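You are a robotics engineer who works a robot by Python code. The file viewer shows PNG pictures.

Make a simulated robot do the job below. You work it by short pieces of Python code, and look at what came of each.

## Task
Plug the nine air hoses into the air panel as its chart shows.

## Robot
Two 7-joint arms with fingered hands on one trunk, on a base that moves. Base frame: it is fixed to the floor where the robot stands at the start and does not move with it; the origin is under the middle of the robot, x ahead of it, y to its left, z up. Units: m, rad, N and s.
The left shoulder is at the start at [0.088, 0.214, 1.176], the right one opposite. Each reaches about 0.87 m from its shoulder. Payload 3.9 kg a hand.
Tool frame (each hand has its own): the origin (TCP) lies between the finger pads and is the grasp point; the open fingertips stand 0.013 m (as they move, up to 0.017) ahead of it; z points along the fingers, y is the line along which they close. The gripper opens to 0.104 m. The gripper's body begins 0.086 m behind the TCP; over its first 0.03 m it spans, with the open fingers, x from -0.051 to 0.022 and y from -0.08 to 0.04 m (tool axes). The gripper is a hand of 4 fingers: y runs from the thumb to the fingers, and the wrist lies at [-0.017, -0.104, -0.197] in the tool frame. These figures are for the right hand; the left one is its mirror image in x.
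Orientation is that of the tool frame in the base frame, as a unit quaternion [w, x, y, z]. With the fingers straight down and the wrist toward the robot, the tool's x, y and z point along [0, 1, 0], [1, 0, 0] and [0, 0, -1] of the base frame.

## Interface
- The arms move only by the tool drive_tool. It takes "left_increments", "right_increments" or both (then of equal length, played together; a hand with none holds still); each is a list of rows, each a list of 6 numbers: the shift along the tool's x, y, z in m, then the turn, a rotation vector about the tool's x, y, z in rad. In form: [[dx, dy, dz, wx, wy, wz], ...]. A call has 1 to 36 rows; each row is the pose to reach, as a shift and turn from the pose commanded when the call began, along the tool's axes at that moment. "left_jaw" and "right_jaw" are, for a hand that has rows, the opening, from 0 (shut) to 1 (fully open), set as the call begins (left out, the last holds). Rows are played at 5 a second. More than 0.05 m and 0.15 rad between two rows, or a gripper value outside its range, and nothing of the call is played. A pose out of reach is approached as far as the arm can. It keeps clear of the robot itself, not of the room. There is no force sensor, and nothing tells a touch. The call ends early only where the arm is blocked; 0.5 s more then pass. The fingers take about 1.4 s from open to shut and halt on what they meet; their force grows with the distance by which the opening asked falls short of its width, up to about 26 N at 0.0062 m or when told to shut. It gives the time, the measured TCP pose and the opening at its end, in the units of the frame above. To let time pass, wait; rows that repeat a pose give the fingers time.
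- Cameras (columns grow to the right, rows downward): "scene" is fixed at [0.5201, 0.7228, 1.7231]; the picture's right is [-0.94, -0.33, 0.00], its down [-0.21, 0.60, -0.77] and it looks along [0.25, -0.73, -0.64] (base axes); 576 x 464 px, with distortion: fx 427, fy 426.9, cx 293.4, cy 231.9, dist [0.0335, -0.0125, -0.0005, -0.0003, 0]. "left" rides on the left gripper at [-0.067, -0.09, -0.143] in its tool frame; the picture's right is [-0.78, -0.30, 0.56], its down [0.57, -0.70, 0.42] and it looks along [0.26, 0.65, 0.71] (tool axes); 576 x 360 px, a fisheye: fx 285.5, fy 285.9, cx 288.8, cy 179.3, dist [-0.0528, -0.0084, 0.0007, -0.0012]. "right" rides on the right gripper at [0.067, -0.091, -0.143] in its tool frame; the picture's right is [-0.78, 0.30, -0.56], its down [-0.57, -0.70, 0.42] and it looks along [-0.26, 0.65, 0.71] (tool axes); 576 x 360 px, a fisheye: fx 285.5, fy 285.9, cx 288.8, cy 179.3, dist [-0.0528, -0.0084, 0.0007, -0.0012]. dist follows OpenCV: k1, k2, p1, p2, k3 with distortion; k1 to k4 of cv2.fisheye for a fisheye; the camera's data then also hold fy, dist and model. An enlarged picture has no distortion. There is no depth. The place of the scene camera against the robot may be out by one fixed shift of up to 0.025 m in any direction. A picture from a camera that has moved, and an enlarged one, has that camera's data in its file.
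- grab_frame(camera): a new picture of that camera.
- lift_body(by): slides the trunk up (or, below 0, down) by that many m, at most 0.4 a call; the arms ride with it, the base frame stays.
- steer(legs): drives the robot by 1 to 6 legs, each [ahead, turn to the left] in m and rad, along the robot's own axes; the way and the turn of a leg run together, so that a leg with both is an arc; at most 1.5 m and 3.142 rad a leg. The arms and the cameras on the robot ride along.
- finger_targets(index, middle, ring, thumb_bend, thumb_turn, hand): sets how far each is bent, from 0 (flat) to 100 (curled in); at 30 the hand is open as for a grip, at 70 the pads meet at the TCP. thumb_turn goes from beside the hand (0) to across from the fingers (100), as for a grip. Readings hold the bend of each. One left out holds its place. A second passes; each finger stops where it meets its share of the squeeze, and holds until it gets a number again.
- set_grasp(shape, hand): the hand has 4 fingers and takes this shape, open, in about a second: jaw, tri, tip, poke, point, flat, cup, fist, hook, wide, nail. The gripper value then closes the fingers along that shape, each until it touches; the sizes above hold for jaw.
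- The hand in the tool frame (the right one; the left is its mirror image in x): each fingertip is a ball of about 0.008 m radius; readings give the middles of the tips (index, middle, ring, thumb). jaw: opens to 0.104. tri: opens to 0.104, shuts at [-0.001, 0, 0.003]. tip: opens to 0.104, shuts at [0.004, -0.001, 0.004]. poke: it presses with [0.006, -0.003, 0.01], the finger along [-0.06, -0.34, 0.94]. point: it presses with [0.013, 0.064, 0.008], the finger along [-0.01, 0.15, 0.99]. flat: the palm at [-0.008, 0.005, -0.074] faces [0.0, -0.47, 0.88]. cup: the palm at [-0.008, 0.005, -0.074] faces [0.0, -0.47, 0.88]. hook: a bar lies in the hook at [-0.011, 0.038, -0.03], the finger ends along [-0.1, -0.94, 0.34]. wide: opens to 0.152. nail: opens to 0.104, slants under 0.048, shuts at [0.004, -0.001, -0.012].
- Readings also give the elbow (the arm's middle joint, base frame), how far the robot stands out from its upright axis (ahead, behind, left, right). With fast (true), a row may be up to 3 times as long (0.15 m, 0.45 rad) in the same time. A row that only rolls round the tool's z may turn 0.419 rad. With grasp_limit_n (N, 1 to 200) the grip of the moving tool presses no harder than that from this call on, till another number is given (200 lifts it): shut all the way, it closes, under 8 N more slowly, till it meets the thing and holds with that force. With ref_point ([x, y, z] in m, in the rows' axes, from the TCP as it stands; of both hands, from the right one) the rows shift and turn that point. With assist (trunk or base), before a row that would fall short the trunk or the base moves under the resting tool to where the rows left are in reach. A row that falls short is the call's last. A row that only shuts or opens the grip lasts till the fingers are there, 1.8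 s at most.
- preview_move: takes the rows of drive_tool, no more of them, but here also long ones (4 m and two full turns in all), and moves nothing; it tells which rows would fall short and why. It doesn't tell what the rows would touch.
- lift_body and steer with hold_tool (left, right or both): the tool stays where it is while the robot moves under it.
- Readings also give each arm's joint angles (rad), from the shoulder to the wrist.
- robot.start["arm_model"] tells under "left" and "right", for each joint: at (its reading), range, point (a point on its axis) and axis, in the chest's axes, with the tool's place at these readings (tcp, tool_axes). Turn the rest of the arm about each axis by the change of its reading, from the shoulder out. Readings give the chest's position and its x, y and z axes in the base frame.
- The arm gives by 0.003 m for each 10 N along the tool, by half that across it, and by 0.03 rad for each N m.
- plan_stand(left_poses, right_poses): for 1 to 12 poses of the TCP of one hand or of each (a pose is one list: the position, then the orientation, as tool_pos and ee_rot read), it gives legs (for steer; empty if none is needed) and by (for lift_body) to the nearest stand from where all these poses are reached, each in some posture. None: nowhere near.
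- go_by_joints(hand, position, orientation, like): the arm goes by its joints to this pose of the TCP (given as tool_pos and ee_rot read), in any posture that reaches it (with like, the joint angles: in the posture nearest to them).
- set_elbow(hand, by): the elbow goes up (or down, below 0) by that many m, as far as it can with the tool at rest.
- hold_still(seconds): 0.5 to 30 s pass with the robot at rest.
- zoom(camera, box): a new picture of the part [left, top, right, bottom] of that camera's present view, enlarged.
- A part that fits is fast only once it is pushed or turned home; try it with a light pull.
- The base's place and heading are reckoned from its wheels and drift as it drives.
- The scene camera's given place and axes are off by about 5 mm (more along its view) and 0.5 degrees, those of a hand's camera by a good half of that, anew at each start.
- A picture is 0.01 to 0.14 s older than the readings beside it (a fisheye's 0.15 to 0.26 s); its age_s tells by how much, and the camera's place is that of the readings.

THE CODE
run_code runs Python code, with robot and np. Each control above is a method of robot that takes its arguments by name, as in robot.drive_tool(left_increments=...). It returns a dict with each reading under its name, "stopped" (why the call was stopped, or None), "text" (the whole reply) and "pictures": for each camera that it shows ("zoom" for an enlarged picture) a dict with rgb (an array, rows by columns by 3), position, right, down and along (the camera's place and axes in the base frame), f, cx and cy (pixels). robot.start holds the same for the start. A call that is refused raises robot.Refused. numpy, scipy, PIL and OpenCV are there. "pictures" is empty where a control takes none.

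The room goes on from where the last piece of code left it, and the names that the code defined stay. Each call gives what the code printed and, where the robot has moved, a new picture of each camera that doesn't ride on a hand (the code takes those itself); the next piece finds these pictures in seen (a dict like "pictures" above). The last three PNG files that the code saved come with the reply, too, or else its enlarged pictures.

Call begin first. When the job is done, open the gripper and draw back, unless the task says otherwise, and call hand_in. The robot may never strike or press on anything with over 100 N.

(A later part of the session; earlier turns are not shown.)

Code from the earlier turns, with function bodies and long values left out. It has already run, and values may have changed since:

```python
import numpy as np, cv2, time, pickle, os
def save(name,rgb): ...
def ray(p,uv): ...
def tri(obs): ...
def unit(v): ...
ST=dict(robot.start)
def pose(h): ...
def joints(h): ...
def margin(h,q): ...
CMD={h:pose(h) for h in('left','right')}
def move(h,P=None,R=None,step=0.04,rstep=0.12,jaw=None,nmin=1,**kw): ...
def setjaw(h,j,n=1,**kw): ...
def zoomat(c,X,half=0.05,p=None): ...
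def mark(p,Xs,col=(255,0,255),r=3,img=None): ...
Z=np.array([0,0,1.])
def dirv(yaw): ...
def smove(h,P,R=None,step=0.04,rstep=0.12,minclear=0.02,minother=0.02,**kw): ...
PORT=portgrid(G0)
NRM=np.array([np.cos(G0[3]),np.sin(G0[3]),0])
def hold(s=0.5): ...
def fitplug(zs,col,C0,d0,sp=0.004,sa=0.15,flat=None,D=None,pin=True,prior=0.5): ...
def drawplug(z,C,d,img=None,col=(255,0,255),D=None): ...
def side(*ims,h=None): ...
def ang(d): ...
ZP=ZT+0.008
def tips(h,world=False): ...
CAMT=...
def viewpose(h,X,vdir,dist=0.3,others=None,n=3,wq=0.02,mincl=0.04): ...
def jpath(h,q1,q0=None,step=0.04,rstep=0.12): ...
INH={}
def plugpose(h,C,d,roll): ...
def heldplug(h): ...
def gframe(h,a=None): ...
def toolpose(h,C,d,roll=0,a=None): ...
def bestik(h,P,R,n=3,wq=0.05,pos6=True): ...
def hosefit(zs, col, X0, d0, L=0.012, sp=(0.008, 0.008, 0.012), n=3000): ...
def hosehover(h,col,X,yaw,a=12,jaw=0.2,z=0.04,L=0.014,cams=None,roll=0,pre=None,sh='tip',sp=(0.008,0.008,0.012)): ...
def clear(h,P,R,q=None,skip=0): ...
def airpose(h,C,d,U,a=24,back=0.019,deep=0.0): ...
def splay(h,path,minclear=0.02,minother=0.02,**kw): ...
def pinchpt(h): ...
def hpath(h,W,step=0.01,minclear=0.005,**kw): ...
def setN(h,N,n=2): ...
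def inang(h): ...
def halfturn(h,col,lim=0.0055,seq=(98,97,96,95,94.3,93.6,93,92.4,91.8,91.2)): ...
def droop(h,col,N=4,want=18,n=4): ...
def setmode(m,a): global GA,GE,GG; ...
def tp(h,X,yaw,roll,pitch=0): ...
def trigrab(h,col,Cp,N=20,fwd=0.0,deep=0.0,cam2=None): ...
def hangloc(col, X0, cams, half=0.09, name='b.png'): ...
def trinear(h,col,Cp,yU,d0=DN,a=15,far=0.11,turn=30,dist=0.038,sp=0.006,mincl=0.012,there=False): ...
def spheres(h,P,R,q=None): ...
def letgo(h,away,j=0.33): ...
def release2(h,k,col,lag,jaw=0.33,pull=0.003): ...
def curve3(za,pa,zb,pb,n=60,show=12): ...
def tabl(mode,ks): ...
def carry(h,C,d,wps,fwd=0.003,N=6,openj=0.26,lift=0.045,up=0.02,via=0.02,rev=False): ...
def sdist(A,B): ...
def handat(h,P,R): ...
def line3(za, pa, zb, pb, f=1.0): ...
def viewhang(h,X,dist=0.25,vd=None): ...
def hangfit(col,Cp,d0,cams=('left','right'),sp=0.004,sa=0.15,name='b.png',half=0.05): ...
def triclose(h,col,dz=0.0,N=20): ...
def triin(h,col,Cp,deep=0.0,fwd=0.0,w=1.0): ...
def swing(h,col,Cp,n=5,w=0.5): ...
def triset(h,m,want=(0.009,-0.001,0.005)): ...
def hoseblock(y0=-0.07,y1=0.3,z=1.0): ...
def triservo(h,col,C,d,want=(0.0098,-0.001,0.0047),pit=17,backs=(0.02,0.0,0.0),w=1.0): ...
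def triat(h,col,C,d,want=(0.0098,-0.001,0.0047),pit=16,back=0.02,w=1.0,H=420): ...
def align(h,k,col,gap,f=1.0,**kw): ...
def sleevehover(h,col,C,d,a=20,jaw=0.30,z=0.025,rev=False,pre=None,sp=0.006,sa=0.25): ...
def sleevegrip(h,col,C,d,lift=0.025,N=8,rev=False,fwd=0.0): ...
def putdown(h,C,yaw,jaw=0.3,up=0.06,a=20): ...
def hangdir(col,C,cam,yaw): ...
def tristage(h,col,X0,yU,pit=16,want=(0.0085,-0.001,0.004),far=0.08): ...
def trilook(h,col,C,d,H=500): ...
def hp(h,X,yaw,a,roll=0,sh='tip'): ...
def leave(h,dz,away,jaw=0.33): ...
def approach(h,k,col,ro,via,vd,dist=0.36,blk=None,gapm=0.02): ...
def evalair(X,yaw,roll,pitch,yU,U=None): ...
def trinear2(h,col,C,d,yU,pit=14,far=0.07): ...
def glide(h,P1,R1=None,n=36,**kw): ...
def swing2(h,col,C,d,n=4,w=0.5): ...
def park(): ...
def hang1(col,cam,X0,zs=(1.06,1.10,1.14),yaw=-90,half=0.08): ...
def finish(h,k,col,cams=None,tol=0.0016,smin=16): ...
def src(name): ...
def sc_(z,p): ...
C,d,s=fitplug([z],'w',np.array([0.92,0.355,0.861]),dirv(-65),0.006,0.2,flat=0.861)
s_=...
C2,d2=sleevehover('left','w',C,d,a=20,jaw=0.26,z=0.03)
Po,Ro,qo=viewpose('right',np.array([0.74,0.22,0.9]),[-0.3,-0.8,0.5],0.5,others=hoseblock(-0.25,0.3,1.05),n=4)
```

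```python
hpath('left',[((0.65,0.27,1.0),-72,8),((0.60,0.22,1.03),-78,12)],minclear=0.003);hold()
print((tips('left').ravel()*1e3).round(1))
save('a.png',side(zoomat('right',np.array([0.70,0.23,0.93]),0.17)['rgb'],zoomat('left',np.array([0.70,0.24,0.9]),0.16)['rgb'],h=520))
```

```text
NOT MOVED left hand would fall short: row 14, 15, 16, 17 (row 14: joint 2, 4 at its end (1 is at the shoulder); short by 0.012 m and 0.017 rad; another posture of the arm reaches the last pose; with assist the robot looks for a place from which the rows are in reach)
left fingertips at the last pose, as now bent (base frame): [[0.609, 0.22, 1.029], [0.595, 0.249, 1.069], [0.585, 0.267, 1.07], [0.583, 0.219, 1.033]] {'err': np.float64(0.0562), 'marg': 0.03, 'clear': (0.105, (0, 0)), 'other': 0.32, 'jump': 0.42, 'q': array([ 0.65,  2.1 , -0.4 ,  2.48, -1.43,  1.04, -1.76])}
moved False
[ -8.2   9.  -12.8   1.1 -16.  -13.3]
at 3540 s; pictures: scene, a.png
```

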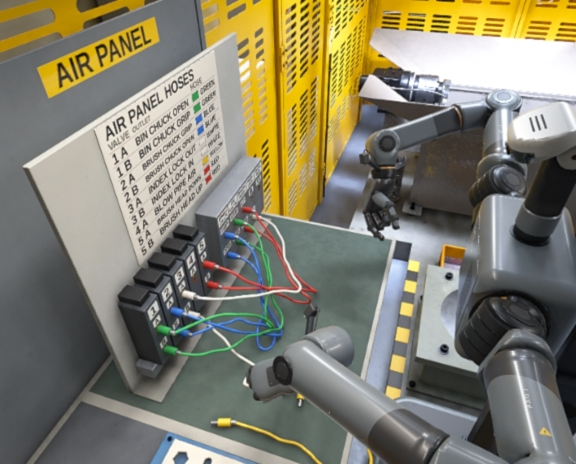

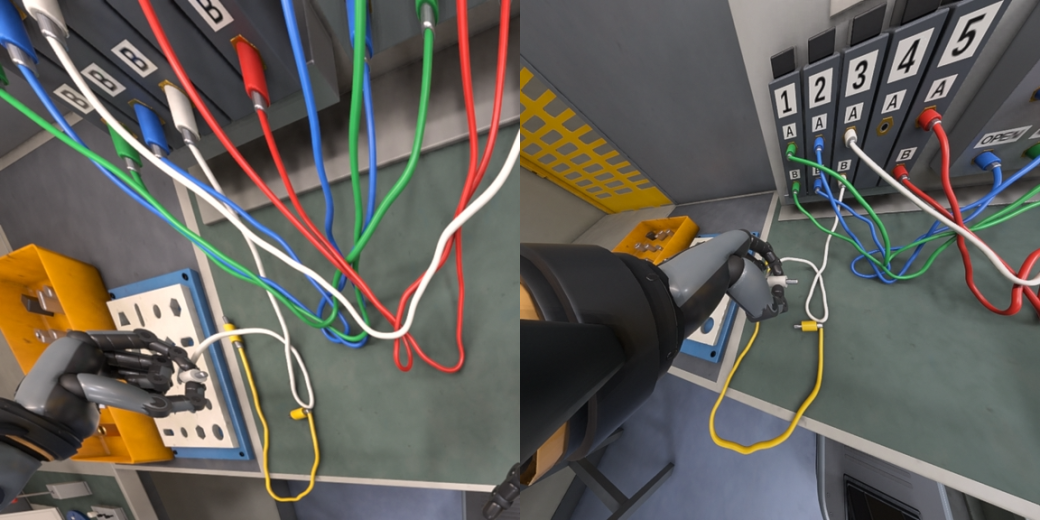

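```python
hpath('left',[((0.675,0.26,1.0),-68,12),((0.655,0.19,1.03),-68,18)],minclear=0.003);hold()
print((tips('left').ravel()*1e3).round(1))
save('a.png',side(zoomat('right',np.array([0.72,0.22,0.93]),0.16)['rgb'],zoomat('left',np.array([0.72,0.22,0.88]),0.12)['rgb'],h=520))
```

```text
moved True
[ -8.2   9.  -12.8   1.1 -16.  -13.3]
at 3545 s; pictures: scene, a.png
```

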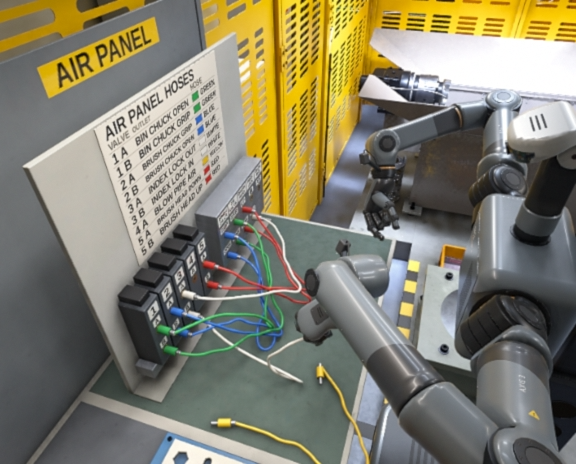

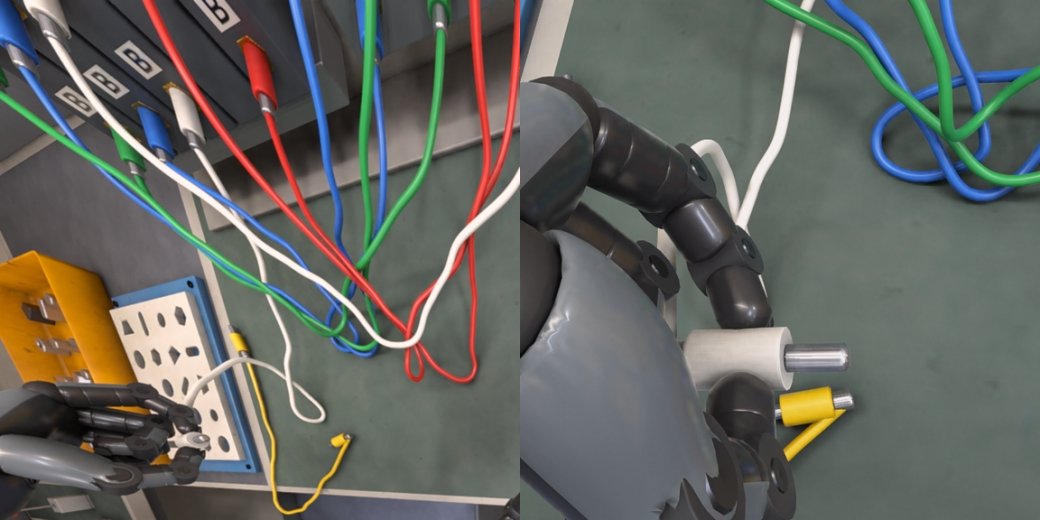

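```python
Po,Ro,qo=viewpose('right',np.array([0.72,0.12,0.92]),[-0.05,-0.9,0.4],0.55,others=hoseblock(-0.25,0.3,1.05),n=4)
print(splay('right',jpath('right',qo),minclear=0.015,minother=0.012))
setmode('nail',20)
hpath('left',[((0.65,0.10,1.04),-72,18),((0.645,0.03,1.03),-78,18)],minclear=0.003);hold()
print((tips('left').ravel()*1e3).round(1))
save('a.png',side(zoomat('right',np.array([0.72,0.13,0.93]),0.17)['rgb'],zoomat('scene',np.array([0.72,0.17,0.92]),0.2)['rgb'],h=520))
```

```text
view right cost 0.000 dir [-0.05 -0.91  0.41] dist 0.55 q [ 1.79  2.21 -2.11  2.01 -0.81  1.27 -2.06] P [ 0.629 -0.29   0.999]
True
moved True
[ -8.2   9.  -12.8   1.1 -16.  -13.3]
at 3551 s; pictures: scene, a.png
```

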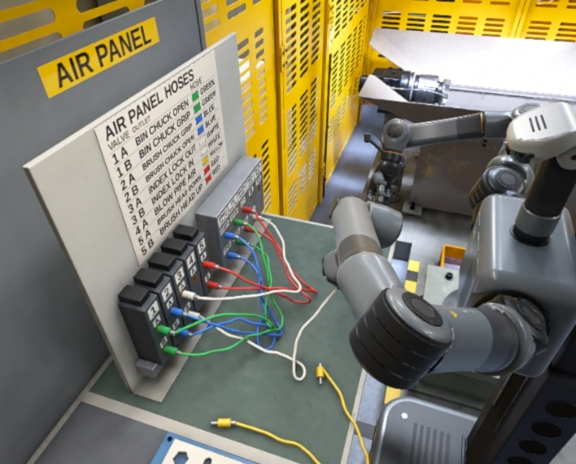

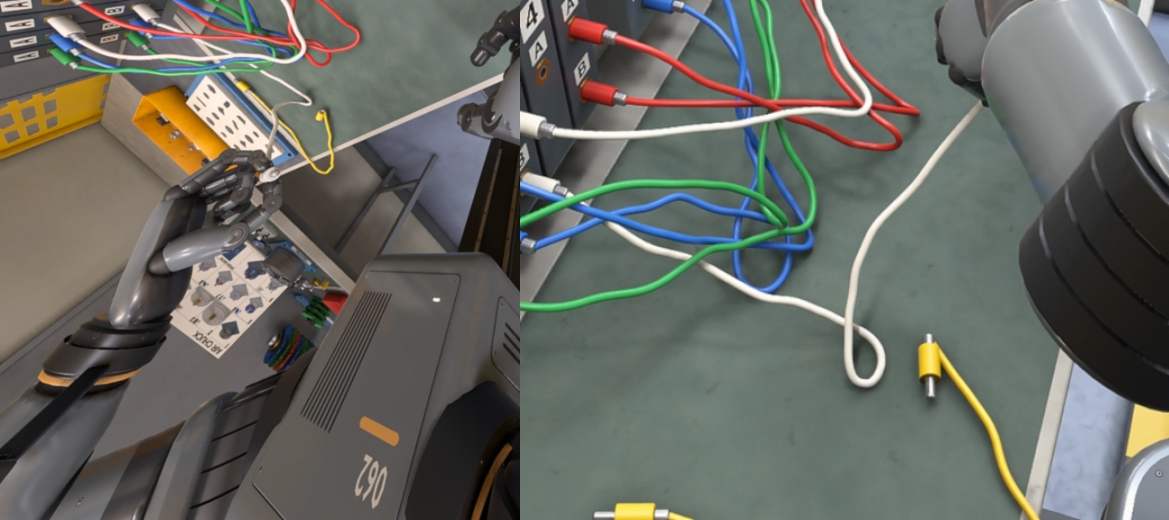

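```python
P,R=CMD['right'];print(smove('right',P+np.array([0.06,-0.10,0.12]),R))
setmode('nail',20)
hpath('left',[((0.635,-0.04,1.0),-82,15),((0.63,-0.10,0.95),-88,10)],minclear=0.003);hold()
print((tips('left').ravel()*1e3).round(1))
save('a.png',side(zoomat('right',np.array([0.72,0.05,0.9]),0.14)['rgb'],zoomat('scene',np.array([0.72,0.1,0.9]),0.2)['rgb'],h=520))
```

```text
True
moved True
[ -8.2   9.  -12.8   1.1 -16.  -13.3]
at 3557 s; pictures: scene, a.png
```

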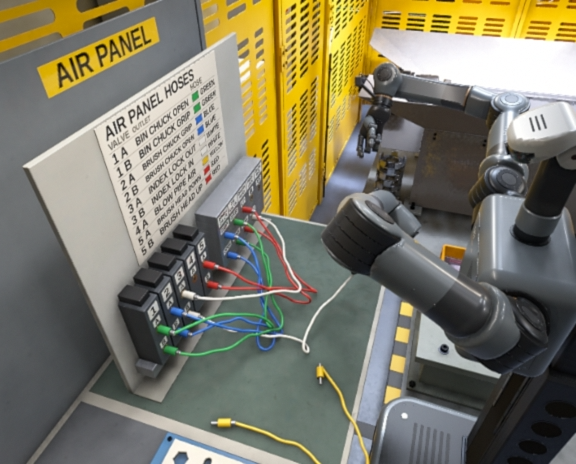

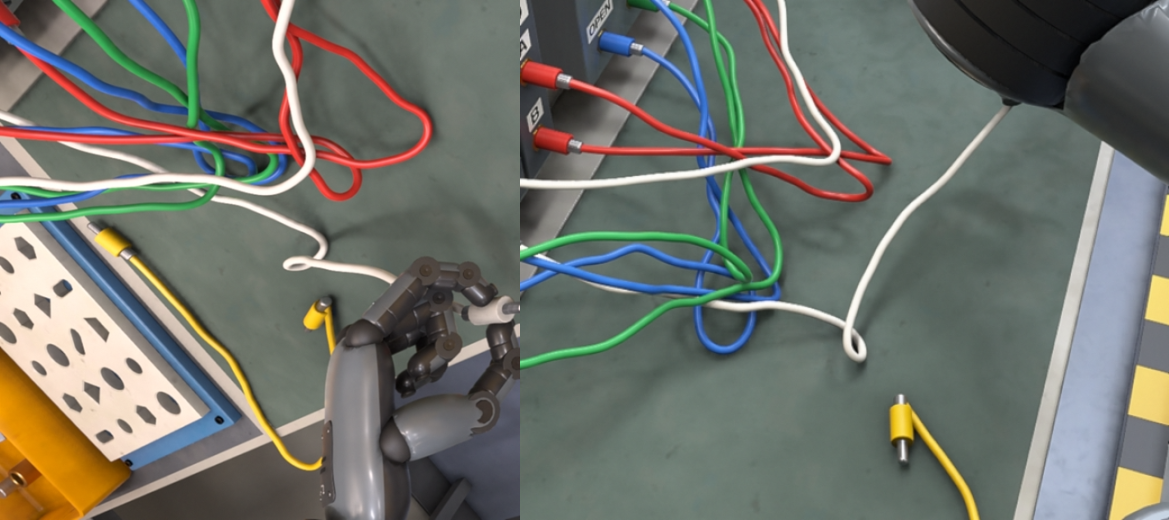

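```python
hpath('left',[((0.625,-0.16,0.94),-90,8)],minclear=0.003);hold()
print((tips('left').ravel()*1e3).round(1))
save('a.png',side(zoomat('right',np.array([0.72,0.05,0.9]),0.14)['rgb'],zoomat('scene',np.array([0.72,0.1,0.9]),0.16)['rgb'],h=520))
```

```text
moved True
[ -8.2   9.  -12.8   1.1 -16.  -13.3]
at 3559 s; pictures: scene, a.png
```

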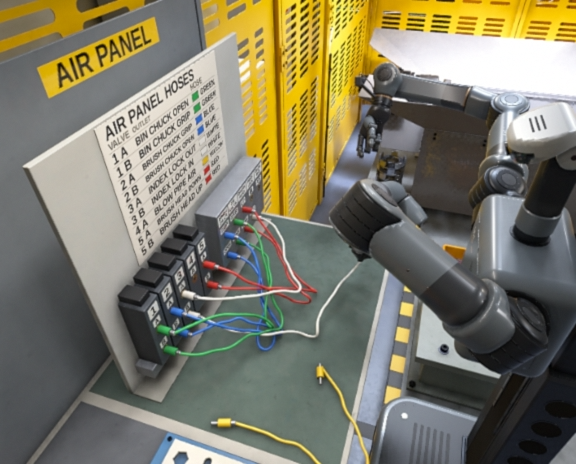

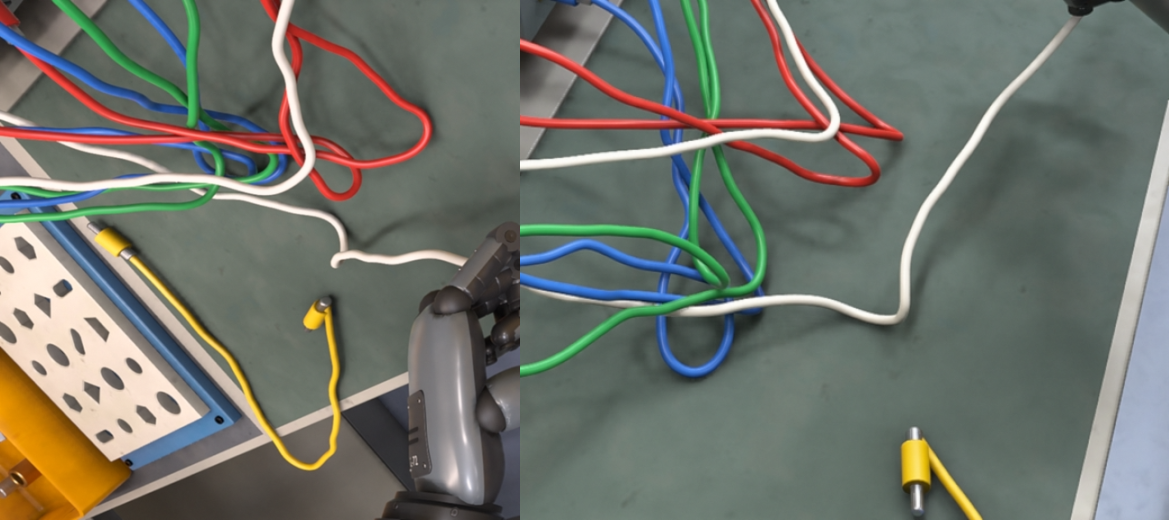

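```python
setmode('nail',20)
for X_ in ((0.66,-0.15),(0.68,-0.15),(0.70,-0.15),(0.68,-0.12)):
    for yw in (90,80,70):
        P,R=toolpose('right',np.array([*X_,ZP]),dirv(yw),0);q=bestik('right',P,R)
        print(X_,yw,None if q is None else round(margin('right',q),2),end=' | ')
    print()
for yw in (-90,-100,-110):
    P,R=toolpose('left',np.array([0.68,-0.15,ZP]),dirv(yw),0);H_=handat('left',P,R);print(yw,None if H_ is None else H_[1])
```

```text
(0.66, -0.15) 90 0.03 | (0.66, -0.15) 80 None | (0.66, -0.15) 70 None | 
(0.68, -0.15) 90 0.09 | (0.68, -0.15) 80 0.05 | (0.68, -0.15) 70 0.04 | 
(0.7, -0.15) 90 0.16 | (0.7, -0.15) 80 0.12 | (0.7, -0.15) 70 0.11 | 
(0.68, -0.12) 90 0.09 | (0.68, -0.12) 80 0.07 | (0.68, -0.12) 70 0.08 | 
-90 0.6831408725878501
-100 0.6474772013759311
-110 0.6341786836112104
at 3559 s; pictures: none, as the robot has not moved
```

```python
for X_ in ((0.70,-0.15),(0.72,-0.17),(0.74,-0.19),(0.69,-0.10),(0.68,-0.03)):
    for yw in (90,105,120):
        P,R=toolpose('right',np.array([*X_,ZP]),dirv(yw),0);q=bestik('right',P,R)
        print(X_,yw,None if q is None else (round(margin('right',q),2),q.round(1).tolist()) if yw==105 else round(margin('right',q),2),end=' | ')
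    print()
```

```text
(0.7, -0.15) 90 0.16 | (0.7, -0.15) 105 (0.25, [1.2, 1.6, -1.6, 2.3, -2.1, 0.5, -1.9]) | (0.7, -0.15) 120 0.37 | 
(0.72, -0.17) 90 0.23 | (0.72, -0.17) 105 (0.34, [1.3, 1.6, -1.6, 2.2, -2.0, 0.5, -2.0]) | (0.72, -0.17) 120 0.19 | 
(0.74, -0.19) 90 0.31 | (0.74, -0.19) 105 (0.43, [1.3, 1.6, -1.6, 2.1, -1.8, 0.4, -2.2]) | (0.74, -0.19) 120 0.05 | 
(0.69, -0.1) 90 0.13 | (0.69, -0.1) 105 (0.21, [1.0, 1.5, -1.3, 2.3, -2.2, 0.8, -1.7]) | (0.69, -0.1) 120 0.32 | 
(0.68, -0.03) 90 0.19 | (0.68, -0.03) 105 (0.21, [1.4, 1.2, -1.6, 2.3, -2.4, 0.9, -1.4]) | (0.68, -0.03) 120 0.3 |
at 3559 s; pictures: none, as the robot has not moved
```

```python
setmode('nail',20)
hpath('left',[((0.68,-0.155,0.91),-82,3),((0.705,-0.15,0.885),-78,0)],minclear=0.003);hold()
print(putdown('left',(0.705,-0.15),-78,jaw=0.28,up=0.06))
P,R=CMD['left'];smove('left',P+np.array([-0.03,0.2,0.15]),R);hold()
z=zoomat('scene',np.array([0.705,-0.15,0.86]),0.05)
C,d,s=fitplug([z],'w',np.array([0.705,-0.15,0.861]),dirv(-78),0.008,0.3,flat=0.861);print(C,ang(d),s)
save('a.png',side(drawplug(z,C,d),zoomat('left',np.array([0.70,-0.05,0.86]),0.14)['rgb'],h=480))
```

```text
moved True
True
[ 0.7016 -0.1481  0.861 ] (-88.6, -0.1) 2.309892950579524
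at 3571 s; pictures: scene, a.png
```

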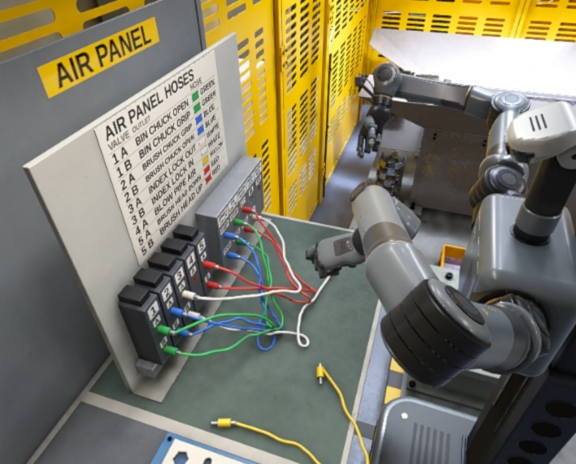

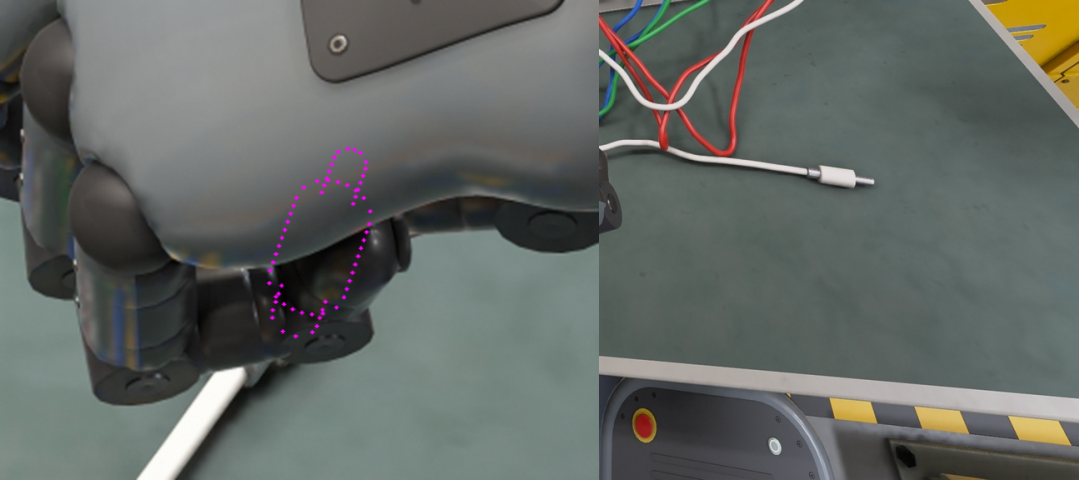

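```python
z=zoomat('left',np.array([0.703,-0.148,0.86]),0.05)
C,d,s=fitplug([z],'w',np.array([0.703,-0.148,0.861]),dirv(-90),0.008,0.3,flat=0.861);print(C,ang(d),s)
P,R=CMD['left'];smove('left',P+np.array([0.0,0.06,0.0]),R)
C2,d2=sleevehover('right','w',C,d,a=20,jaw=0.28,z=0.028,rev=True)
print(C2,ang(d2) if d2 is not None else None)
```

```text
[ 0.7072 -0.1329  0.861 ] (-100.4, -0.5) 33.355644941329956
plug [ 0.7089 -0.1361  0.86  ] (-100.3, -0.1) score 25.3
[ 0.7089 -0.1361  0.86  ] (-100.3, -0.1)
at 3580 s; pictures: scene, a.png
```

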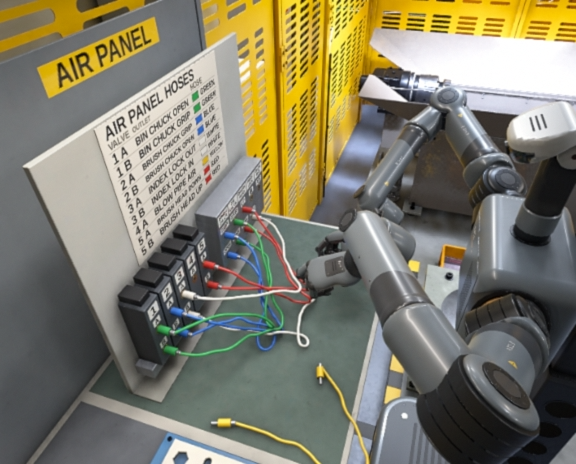

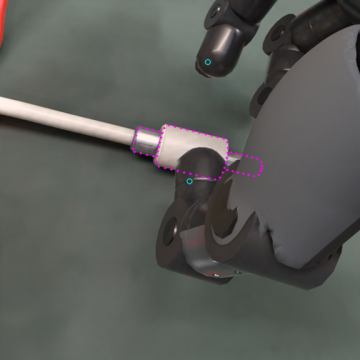

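```python
s=sleevegrip('right','w',C2,d2,lift=0.025,N=10,rev=True,fwd=-0.002)
print((tips('right').ravel()*1e3).round(1))
save('a.png',zoomat('left',np.array([0.71,-0.03,0.87]),0.13)['rgb'])
```

```text
touch lag [np.float64(-0.9), np.float64(-0.9), np.float64(-1.7), np.float64(-1.3), np.float64(-0.2)] tips z [0.8572 0.8579]
width 0.0117 0.0095
inhand [  3.8  -0.4 -17.8] [-0.89  0.21 -0.4 ] score 29 tips [  7.3   8.4 -12.3  -0.6 -18.5 -12.6]
[  7.3   8.4 -12.3  -0.6 -18.5 -12.6]
at 3588 s; pictures: scene, g.png, a.png
```

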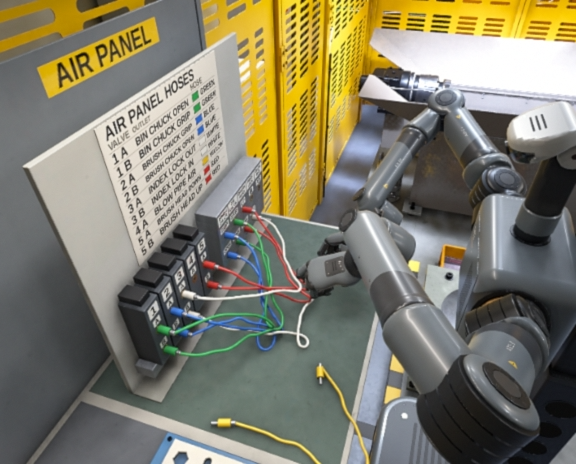

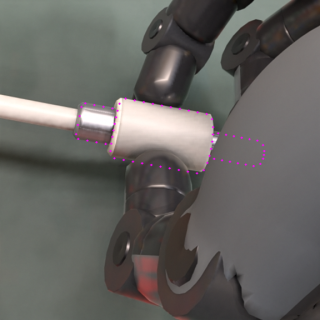

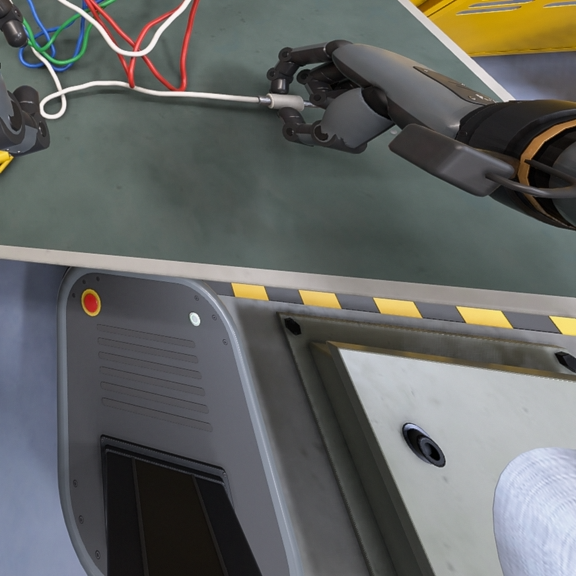

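```python
setmode('nail',20)
hpath('right',[((0.70,-0.15,0.91),92,3),((0.695,-0.17,0.95),98,8)],minclear=0.003);hold()
print((tips('right').ravel()*1e3).round(1))
za=zoomat('left',np.array([0.70,-0.05,0.91]),0.1);zb=zoomat('right',np.array([0.69,-0.08,0.92]),0.08)
save('a.png',side(za['rgb'],zb['rgb'],h=576))
```

```text
moved True
[  8.3   9.7 -11.7   0.8 -17.3 -12.6]
at 3591 s; pictures: scene, a.png
```

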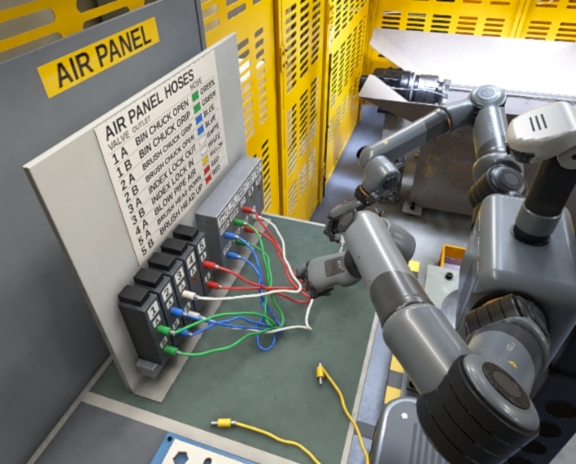

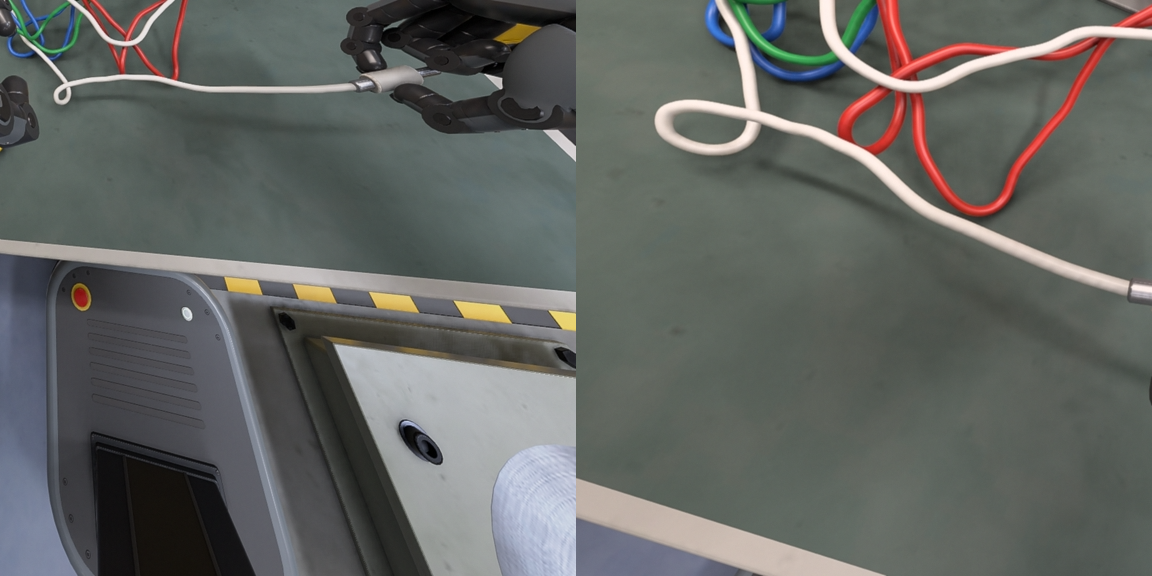

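```python
print(src('curve3'))
pa=[(356,88),(300,90),(250,90),(205,88),(170,81),(130,77),(100,79),(72,84)]
pb=[(1130-576,290),(1080-576,270),(1020-576,244),(960-576,221),(915-576,203),(880-576,172),(845-576,145),(790-576,125),(740-576,112)]
Wc=curve3(za,pa,zb,pb)
```

```text
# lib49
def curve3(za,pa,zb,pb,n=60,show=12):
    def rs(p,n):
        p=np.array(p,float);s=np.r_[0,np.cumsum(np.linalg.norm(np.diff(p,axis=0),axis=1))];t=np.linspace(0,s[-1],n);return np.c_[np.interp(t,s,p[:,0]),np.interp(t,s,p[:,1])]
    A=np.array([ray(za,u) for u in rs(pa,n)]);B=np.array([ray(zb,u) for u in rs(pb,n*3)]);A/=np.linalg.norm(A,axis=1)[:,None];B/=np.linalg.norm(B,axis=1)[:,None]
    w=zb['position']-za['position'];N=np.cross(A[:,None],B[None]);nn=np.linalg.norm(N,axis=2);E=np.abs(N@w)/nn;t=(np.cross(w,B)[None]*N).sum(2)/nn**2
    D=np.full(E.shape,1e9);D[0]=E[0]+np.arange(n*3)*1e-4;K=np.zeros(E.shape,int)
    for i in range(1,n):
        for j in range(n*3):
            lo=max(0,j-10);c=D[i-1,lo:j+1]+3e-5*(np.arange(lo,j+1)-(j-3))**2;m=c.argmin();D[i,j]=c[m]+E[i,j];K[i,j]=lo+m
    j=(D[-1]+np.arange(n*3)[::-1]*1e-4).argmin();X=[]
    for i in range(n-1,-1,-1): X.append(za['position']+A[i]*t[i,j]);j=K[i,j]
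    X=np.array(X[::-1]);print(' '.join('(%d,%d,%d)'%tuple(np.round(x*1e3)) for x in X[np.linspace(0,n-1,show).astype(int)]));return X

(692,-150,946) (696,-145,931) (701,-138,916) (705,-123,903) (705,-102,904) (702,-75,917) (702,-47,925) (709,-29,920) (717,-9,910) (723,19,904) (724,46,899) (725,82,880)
at 3591 s; pictures: none, as the robot has not moved
```

```python
X=np.array([0.70,-0.068,0.925])
X1,d1=hosehover('left','w',X,-92,a=22,roll=30,cams=['left','right'],z=0.06,jaw=0.24,L=0.02,sp=(0.008,0.008,0.015))
print(pose('left')[0]+pose('left')[1]@CAMT['left'][0],pose('right')[0]+pose('right')[1]@CAMT['right'][0])
```

```text
hose [ 0.6994 -0.068   0.927 ] (-98.7, 16.2) score 2.7
[ 0.708  -0.0934  1.1669] [ 0.634  -0.1497  1.1089]
at 3598 s; pictures: scene, a.png
```

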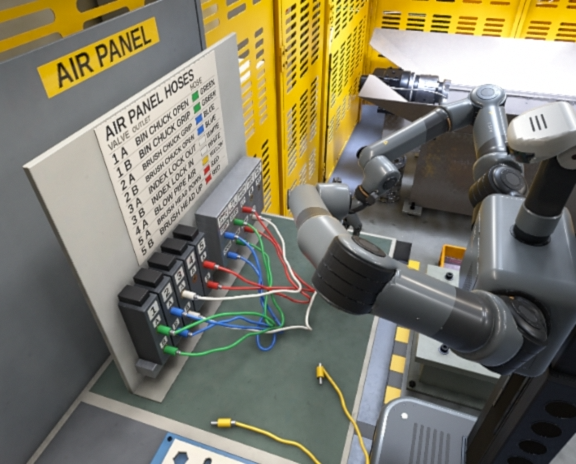

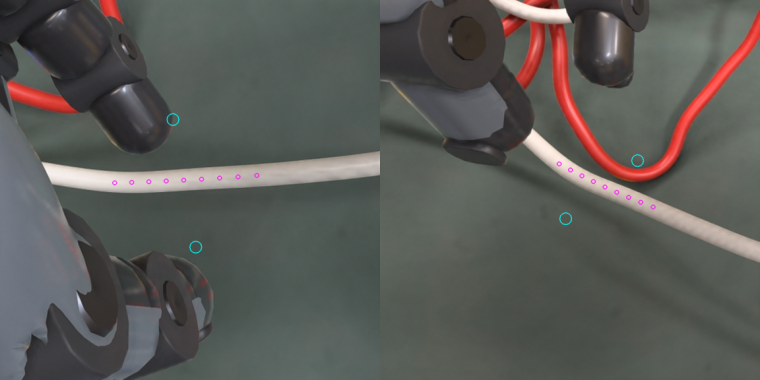

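```python
setmode('tip',25)
Rh=spheres('right',*CMD['right'],joints('right'))
for ro in (0,10,20,30):
    P,R=toolpose('left',X1,dirv(-97),ro);H_=handat('left',P,R);print(ro,round(sdist(H_[0],Rh),3),round(H_[1],2))
P,R=toolpose('left',X1,dirv(-97),18);U_=R@gframe('left')[2]
print(smove('left',P+U_*0.025,R,step=0.012,minclear=0.005,minother=0.008) and smove('left',P,R,step=0.008,minclear=0.005,minother=0.008));hold()
zs=[zoomat(c,X1,0.045) for c in ('left','right')]
X2,d2,s,Xs=hosefit(zs,'w',X1,dirv(-97),0.014,(0.006,0.006,0.008));print(X2,ang(d2),s)
T=tips('left',True);print(T)
save('a.png',side(*[mark(z_,T,(0,255,255),20,mark(z_,Xs,r=3)) for z_ in zs],h=450))
```

```text
0 0.038 0.37
10 0.032 0.48
20 0.042 0.61
30 0.063 0.74
True
[ 0.6992 -0.068   0.9298] (-98.5, 15.4) 1.753458192128231
[[ 0.7144 -0.0717  0.9218]
 [ 0.6767 -0.0681  0.934 ]]
at 3601 s; pictures: scene, a.png
```

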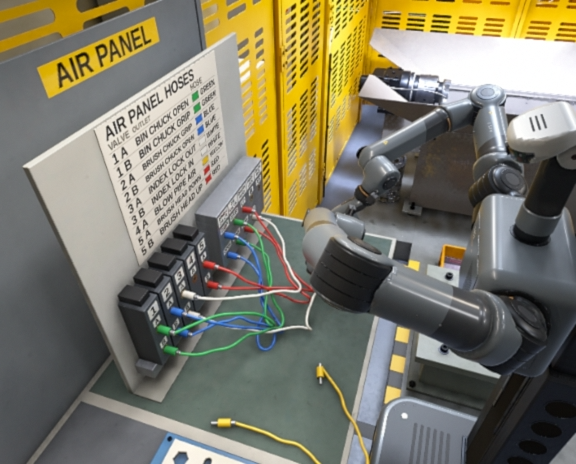

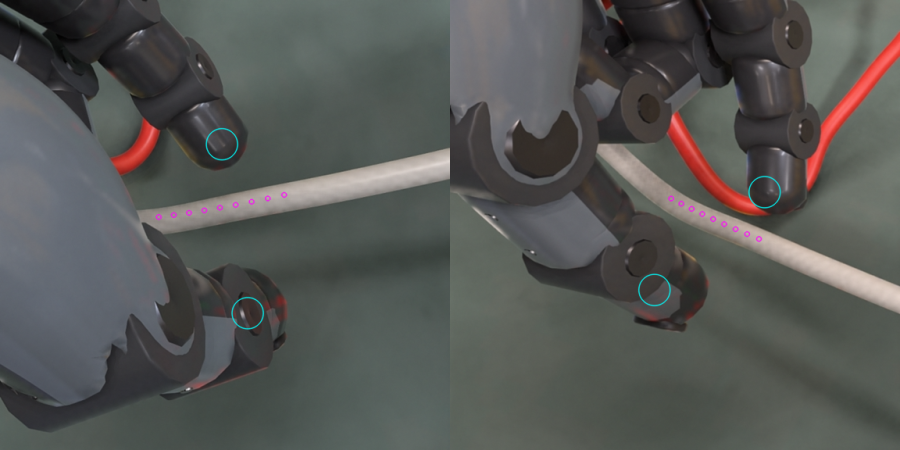

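```python
P,R=CMD['left']
move('left',P-U_*0.003+np.array([0.002,0,0]),R,step=0.005);setjaw('left',0.0,grasp_limit_n=14);hold()
print((tips('left').ravel()*1e3).round(1))
save('a.png',side(*[zoomat(c,X1,0.05)['rgb'] for c in ('left','right')],h=400))
```

```text
[ -7.3   5.7   4.8   0.1 -10.6   3.8]
at 3604 s; pictures: scene, a.png
```

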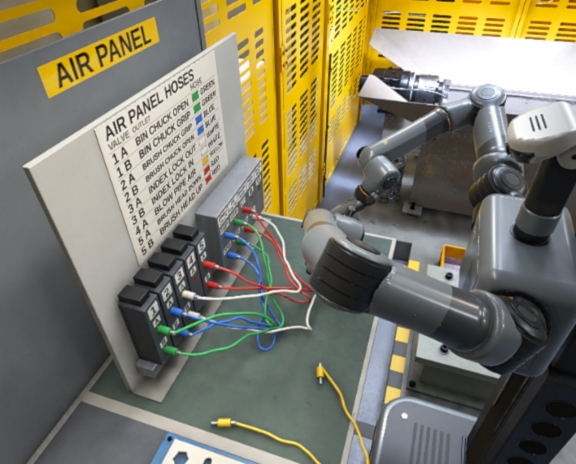

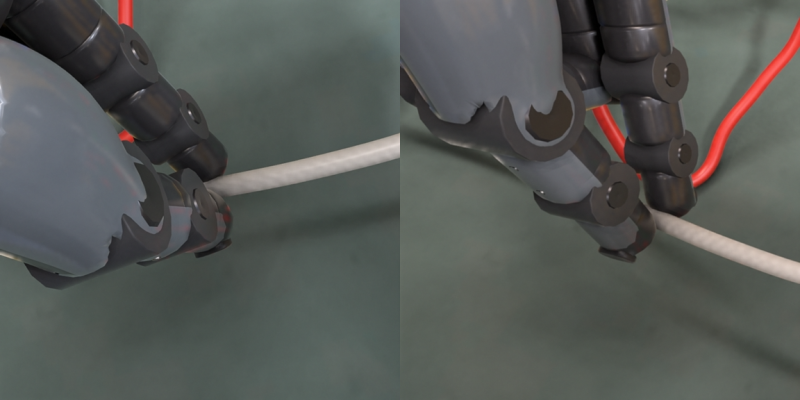

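```python
print(leave('right',0.02,[0.03,-0.12,0.03],jaw=0.33));hold()
setmode('tip',12)
hpath('left',[((0.69,-0.05,1.02),-94,20,5),((0.715,-0.04,1.13),-90,20,-5)]);hold(1.0)
print((tips('left').ravel()*1e3).round(1))
X0=np.array([0.715,-0.09,1.06])
save('a.png',side(*[zoomat(c,X0,0.09)['rgb'] for c in ('left','right','scene')],h=400))
```

```text
(True, True, True)
moved True
[ -7.3   5.7   4.8  -0.1 -10.5   3.8]
at 3620 s; pictures: scene, a.png
```

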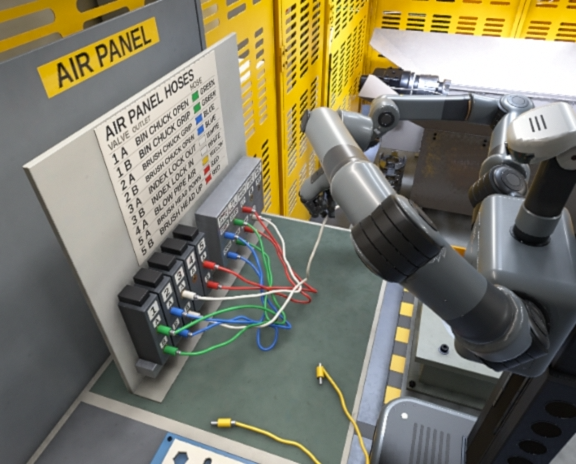

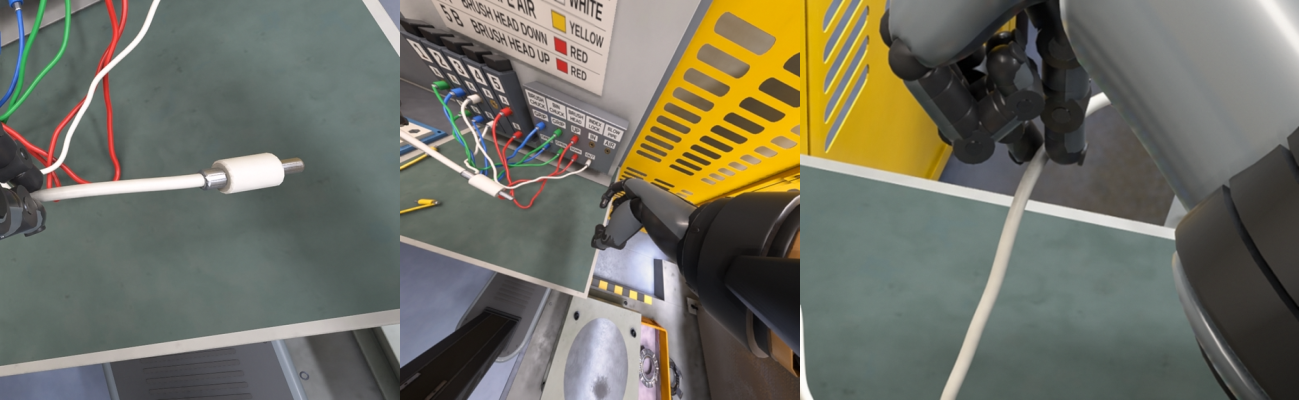

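```python
zs=[zoomat(c,X0,0.09) for c in ('left','right')]
C,e=tri([(zs[0],sc_(zs[0],[250,173])),(zs[1],sc_(zs[1],[86,186]))]);print(C,e)
zs=[zoomat(c,C,0.045) for c in ('left','right')]
best=None
for p_ in (10,-15,-40):
    f=fitplug(zs,'w',C,dirv(-92)*np.cos(np.radians(p_))+Z*np.sin(np.radians(p_)),0.005,0.2)
    if best is None or f[2]>best[2]: best=f
C,d,s=best;print(C,ang(d),s)
save('a.png',side(*[drawplug(z,C,d) for z in zs],h=360))
def trisides(h,C,d,ys):
    o='left' if h=='right' else 'right';Rh=spheres(o,*CMD[o],joints(o));setmode('tri',13)
    for yU in ys:
        U=unit(dirv(yU)-d*(d@dirv(yU)));P,R=airpose(h,C,d,U,13,back=0.0);q=bestik(h,P,R)
        if q is None: print(yU,'no ik');continue
        S=spheres(h,P,R,q);print(yU,U.round(2),'marg %.2f'%margin(h,q),'clear %.3f'%clear(h,P,R,q)[0],'other %.3f'%sdist(S,Rh),q.round(2))
trisides('right',C,d,(-90,-100,-112,-130,-150))
```

```text
[ 0.6979 -0.1381  1.094 ] [2.1660762718694923e-06, 2.166076271866326e-06]
[ 0.6982 -0.1382  1.0948] (-92.2, -41.9) 30.881273329257965
-90 [ 0.03 -0.67  0.74] marg 0.20 clear 0.149 other 0.050 [ 1.83  1.29 -1.74  1.58 -0.42  1.81  0.46]
-100 [-0.23 -0.65  0.73] marg 0.41 clear 0.196 other 0.050 [ 1.78  1.45 -1.61  1.76 -0.53  1.6   0.59]
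-112 [-0.5  -0.57  0.66] marg 0.57 clear 0.237 other 0.044 [ 1.37  1.55 -1.06  1.94 -0.77  1.44  0.83]
-130 [-0.77 -0.41  0.49] marg 0.37 clear 0.226 other 0.044 [-0.15  2.16  0.42  2.15 -0.62  0.95  0.8 ]
-150 [-0.93 -0.22  0.29] marg 0.23 clear 0.218 other 0.038 [-0.42  2.01  0.83  2.29 -1.14  0.85  1.33]
at 3620 s; pictures: a.png
```

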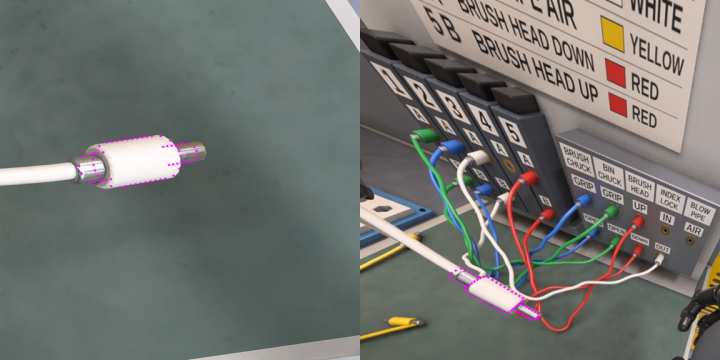

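```python
C2,d2=trinear2('right','w',C,d,-125,pit=13)
```

```text
both [ 0.6982 -0.1371  1.0988] [-0.02 -0.76 -0.65] 28
  one [ 0.6959 -0.1357  1.097 ] [ 0.04 -0.74 -0.67] 40
  one [ 0.6984 -0.1373  1.0972] [-0.03 -0.77 -0.64] 36
at 3634 s; pictures: scene, b.png
```

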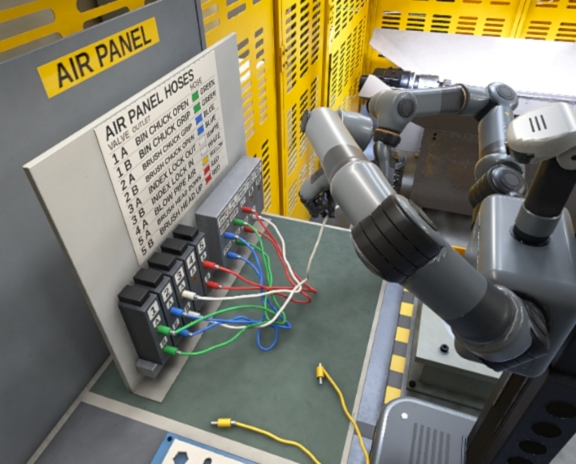

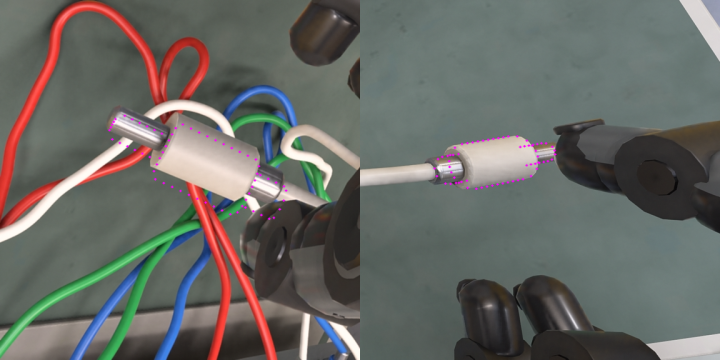

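```python
Cq=np.array([0.6963,-0.1358,1.0965]);dq=unit([0.0,-0.755,-0.655])
triat('right','w',Cq,dq,want=(0.005,-0.001,0.0045),pit=13)
setjaw('right',0.24);hold();trilook('right','w',Cq,dq,576)
```

```text
in hand [ 4.7 -0.3  3.6] [ 0.97 -0.    0.23] 31
  in hand [ 6.2 -3.4  4.4] [ 0.99 -0.07  0.08] 36
  in hand [ 4.7 -0.3  3.9] [ 0.97 -0.    0.23] 30 ray [-0.33  0.49  0.81]
  in hand [ 8.  -2.9  5.7] [0.99 0.11 0.12] 19 ray [0.63 0.44 0.64]
at 3638 s; pictures: scene, a.png
```

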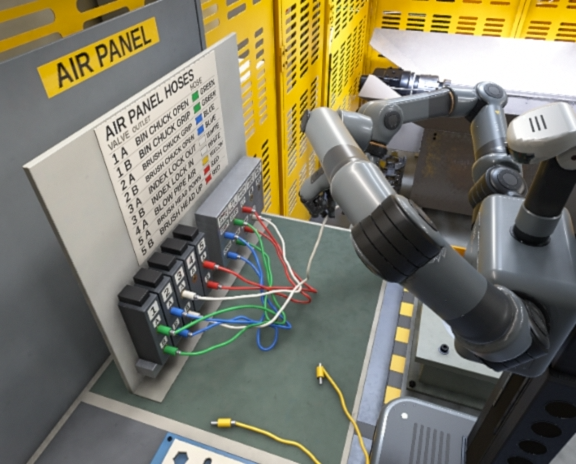

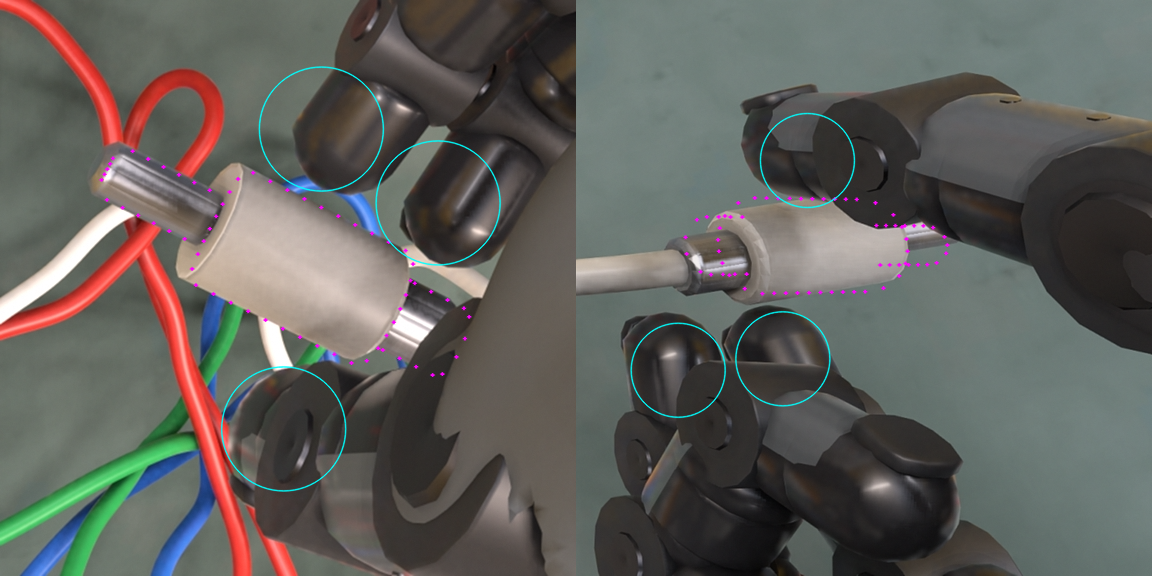

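```python
zs=[zoomat(c_,Cq,0.035) for c_ in ('right','left')]
Pm,Rm=pose('right')
for hp_ in ([815-576,247],[825-576,259],[820-576,253]):
    Xr,e=tri([(zs[0],np.array([297,261.])),(zs[1],np.array(hp_,float))]);print((Rm.T@(Xr-Pm)*1e3).round(1),np.round(e,4))
r=ray(zs[0],np.array([297,261.]));o=zs[0]['position']
for zt in (0.002,0.004,0.006):
    o_=Rm.T@(o-Pm);r_=Rm.T@r;print(((o_+r_*(zt-o_[2])/r_[2])*1e3).round(1))
print((np.array(ST['right_fingertips'])*1e3).round(1))
save('a.png',side(zoomat('scene',Cq,0.05)['rgb'],h=200))
```

```text
[ 6.6 -2.7  2.4] [0.0016 0.0016]
[ 7.1 -2.6  0.7] [0.0006 0.0006]
[ 6.9 -2.6  1.6] [0.0011 0.0011]
[ 6.4 -1.1  2. ]
[5.6 0.2 4. ]
[4.8 1.4 6. ]
[[  9.4  20.4   4.7]
 [-11.2  21.2   4.1]
 [-30.3  -7.1 -53.4]
 [ -0.5 -20.9   3.1]]
at 3638 s; pictures: a.png
```

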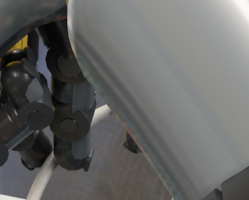

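```python
P,R=CMD['right'];move('right',P+R@np.array([0.0015,-0.001,-0.002]),R);hold()
s=triclose('right','w',0,N=20)
```

```text
w 0.0086 [[8.4, 12.6, 3.7], [-11.5, 11.6, 3.5], [0.0, -11.5, 1.9]]
inhand [ 4.3 -1.8  2.1] [0.96 0.07 0.28] score 24 tips [  8.4  12.6   3.7   0.  -11.5   1.9]
at 3641 s; pictures: scene, g.png
```

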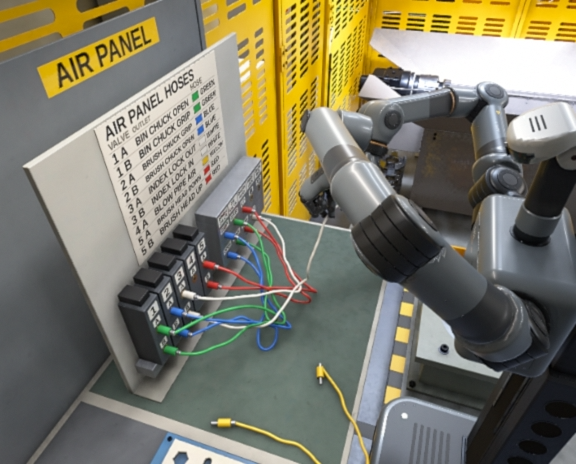

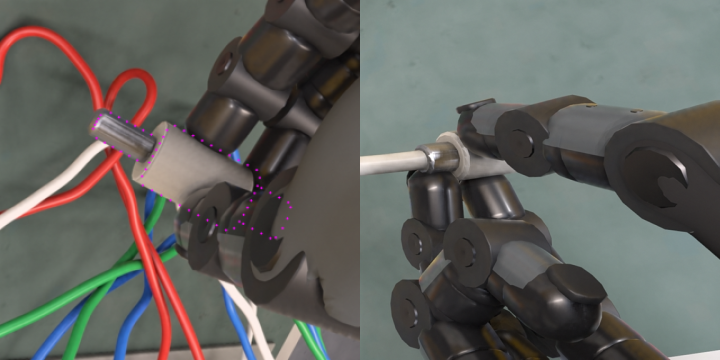

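```python
INH['right']=(np.array([0.005,0.0,0.003]),unit([0.94,-0.0,0.33]))
setmode('tip',12);print(letgo('left',[0.0,0.15,0.03]));hold()
print((np.array(ST['right_fingertips'])[[0,1,3]]*1e3).round(1).tolist())
Ch,dh=heldplug('right')
zs=[zoomat(c,Ch,0.04) for c in ('right','left')]
C_,d_,s=fitplug(zs,'w',Ch,dh,0.004,0.15);Pm,Rm=pose('right');print((Rm.T@(C_-Pm)*1e3).round(1),(Rm.T@d_).round(2),ang(d_),s)
save('a.png',side(*[drawplug(z,C_,d_) for z in zs],h=400))
setmode('tri',15)
for ro in (10,20,27,35):
    P,R=plugpose('right',PORT['c4t']-NRM*0.0125,NRM,ro);H_=handat('right',P,R)
    if H_ is None: print(ro,'none');continue
    S=H_[0]
    def near(k): 
        pts=np.array([np.r_[PORT[k]-NRM*t,0.008 if t<0.026 else 0.004] for t in np.arange(0.004,0.08,0.005)]);return sdist(S,pts)
    print(ro,'marg %.2f clear %.3f'%(H_[1],H_[2]),'c3t %.3f c4b %.3f'%(near('c3t'),near('c4b')))
```

```text
True
[[6.7, 5.0, 4.8], [-10.4, 0.8, 3.1], [0.7, -2.8, 1.5]]
[4.7 0.8 1.1] [0.91 0.16 0.39] (-88.8, -54.9) 14.051175400614738
10 marg 0.49 clear 0.001 c3t 0.021 c4b 0.053
20 marg 0.56 clear 0.001 c3t 0.026 c4b 0.051
27 marg 0.61 clear 0.001 c3t 0.027 c4b 0.049
35 marg 0.66 clear 0.001 c3t 0.028 c4b 0.048
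at 3647 s; pictures: scene, a.png
```

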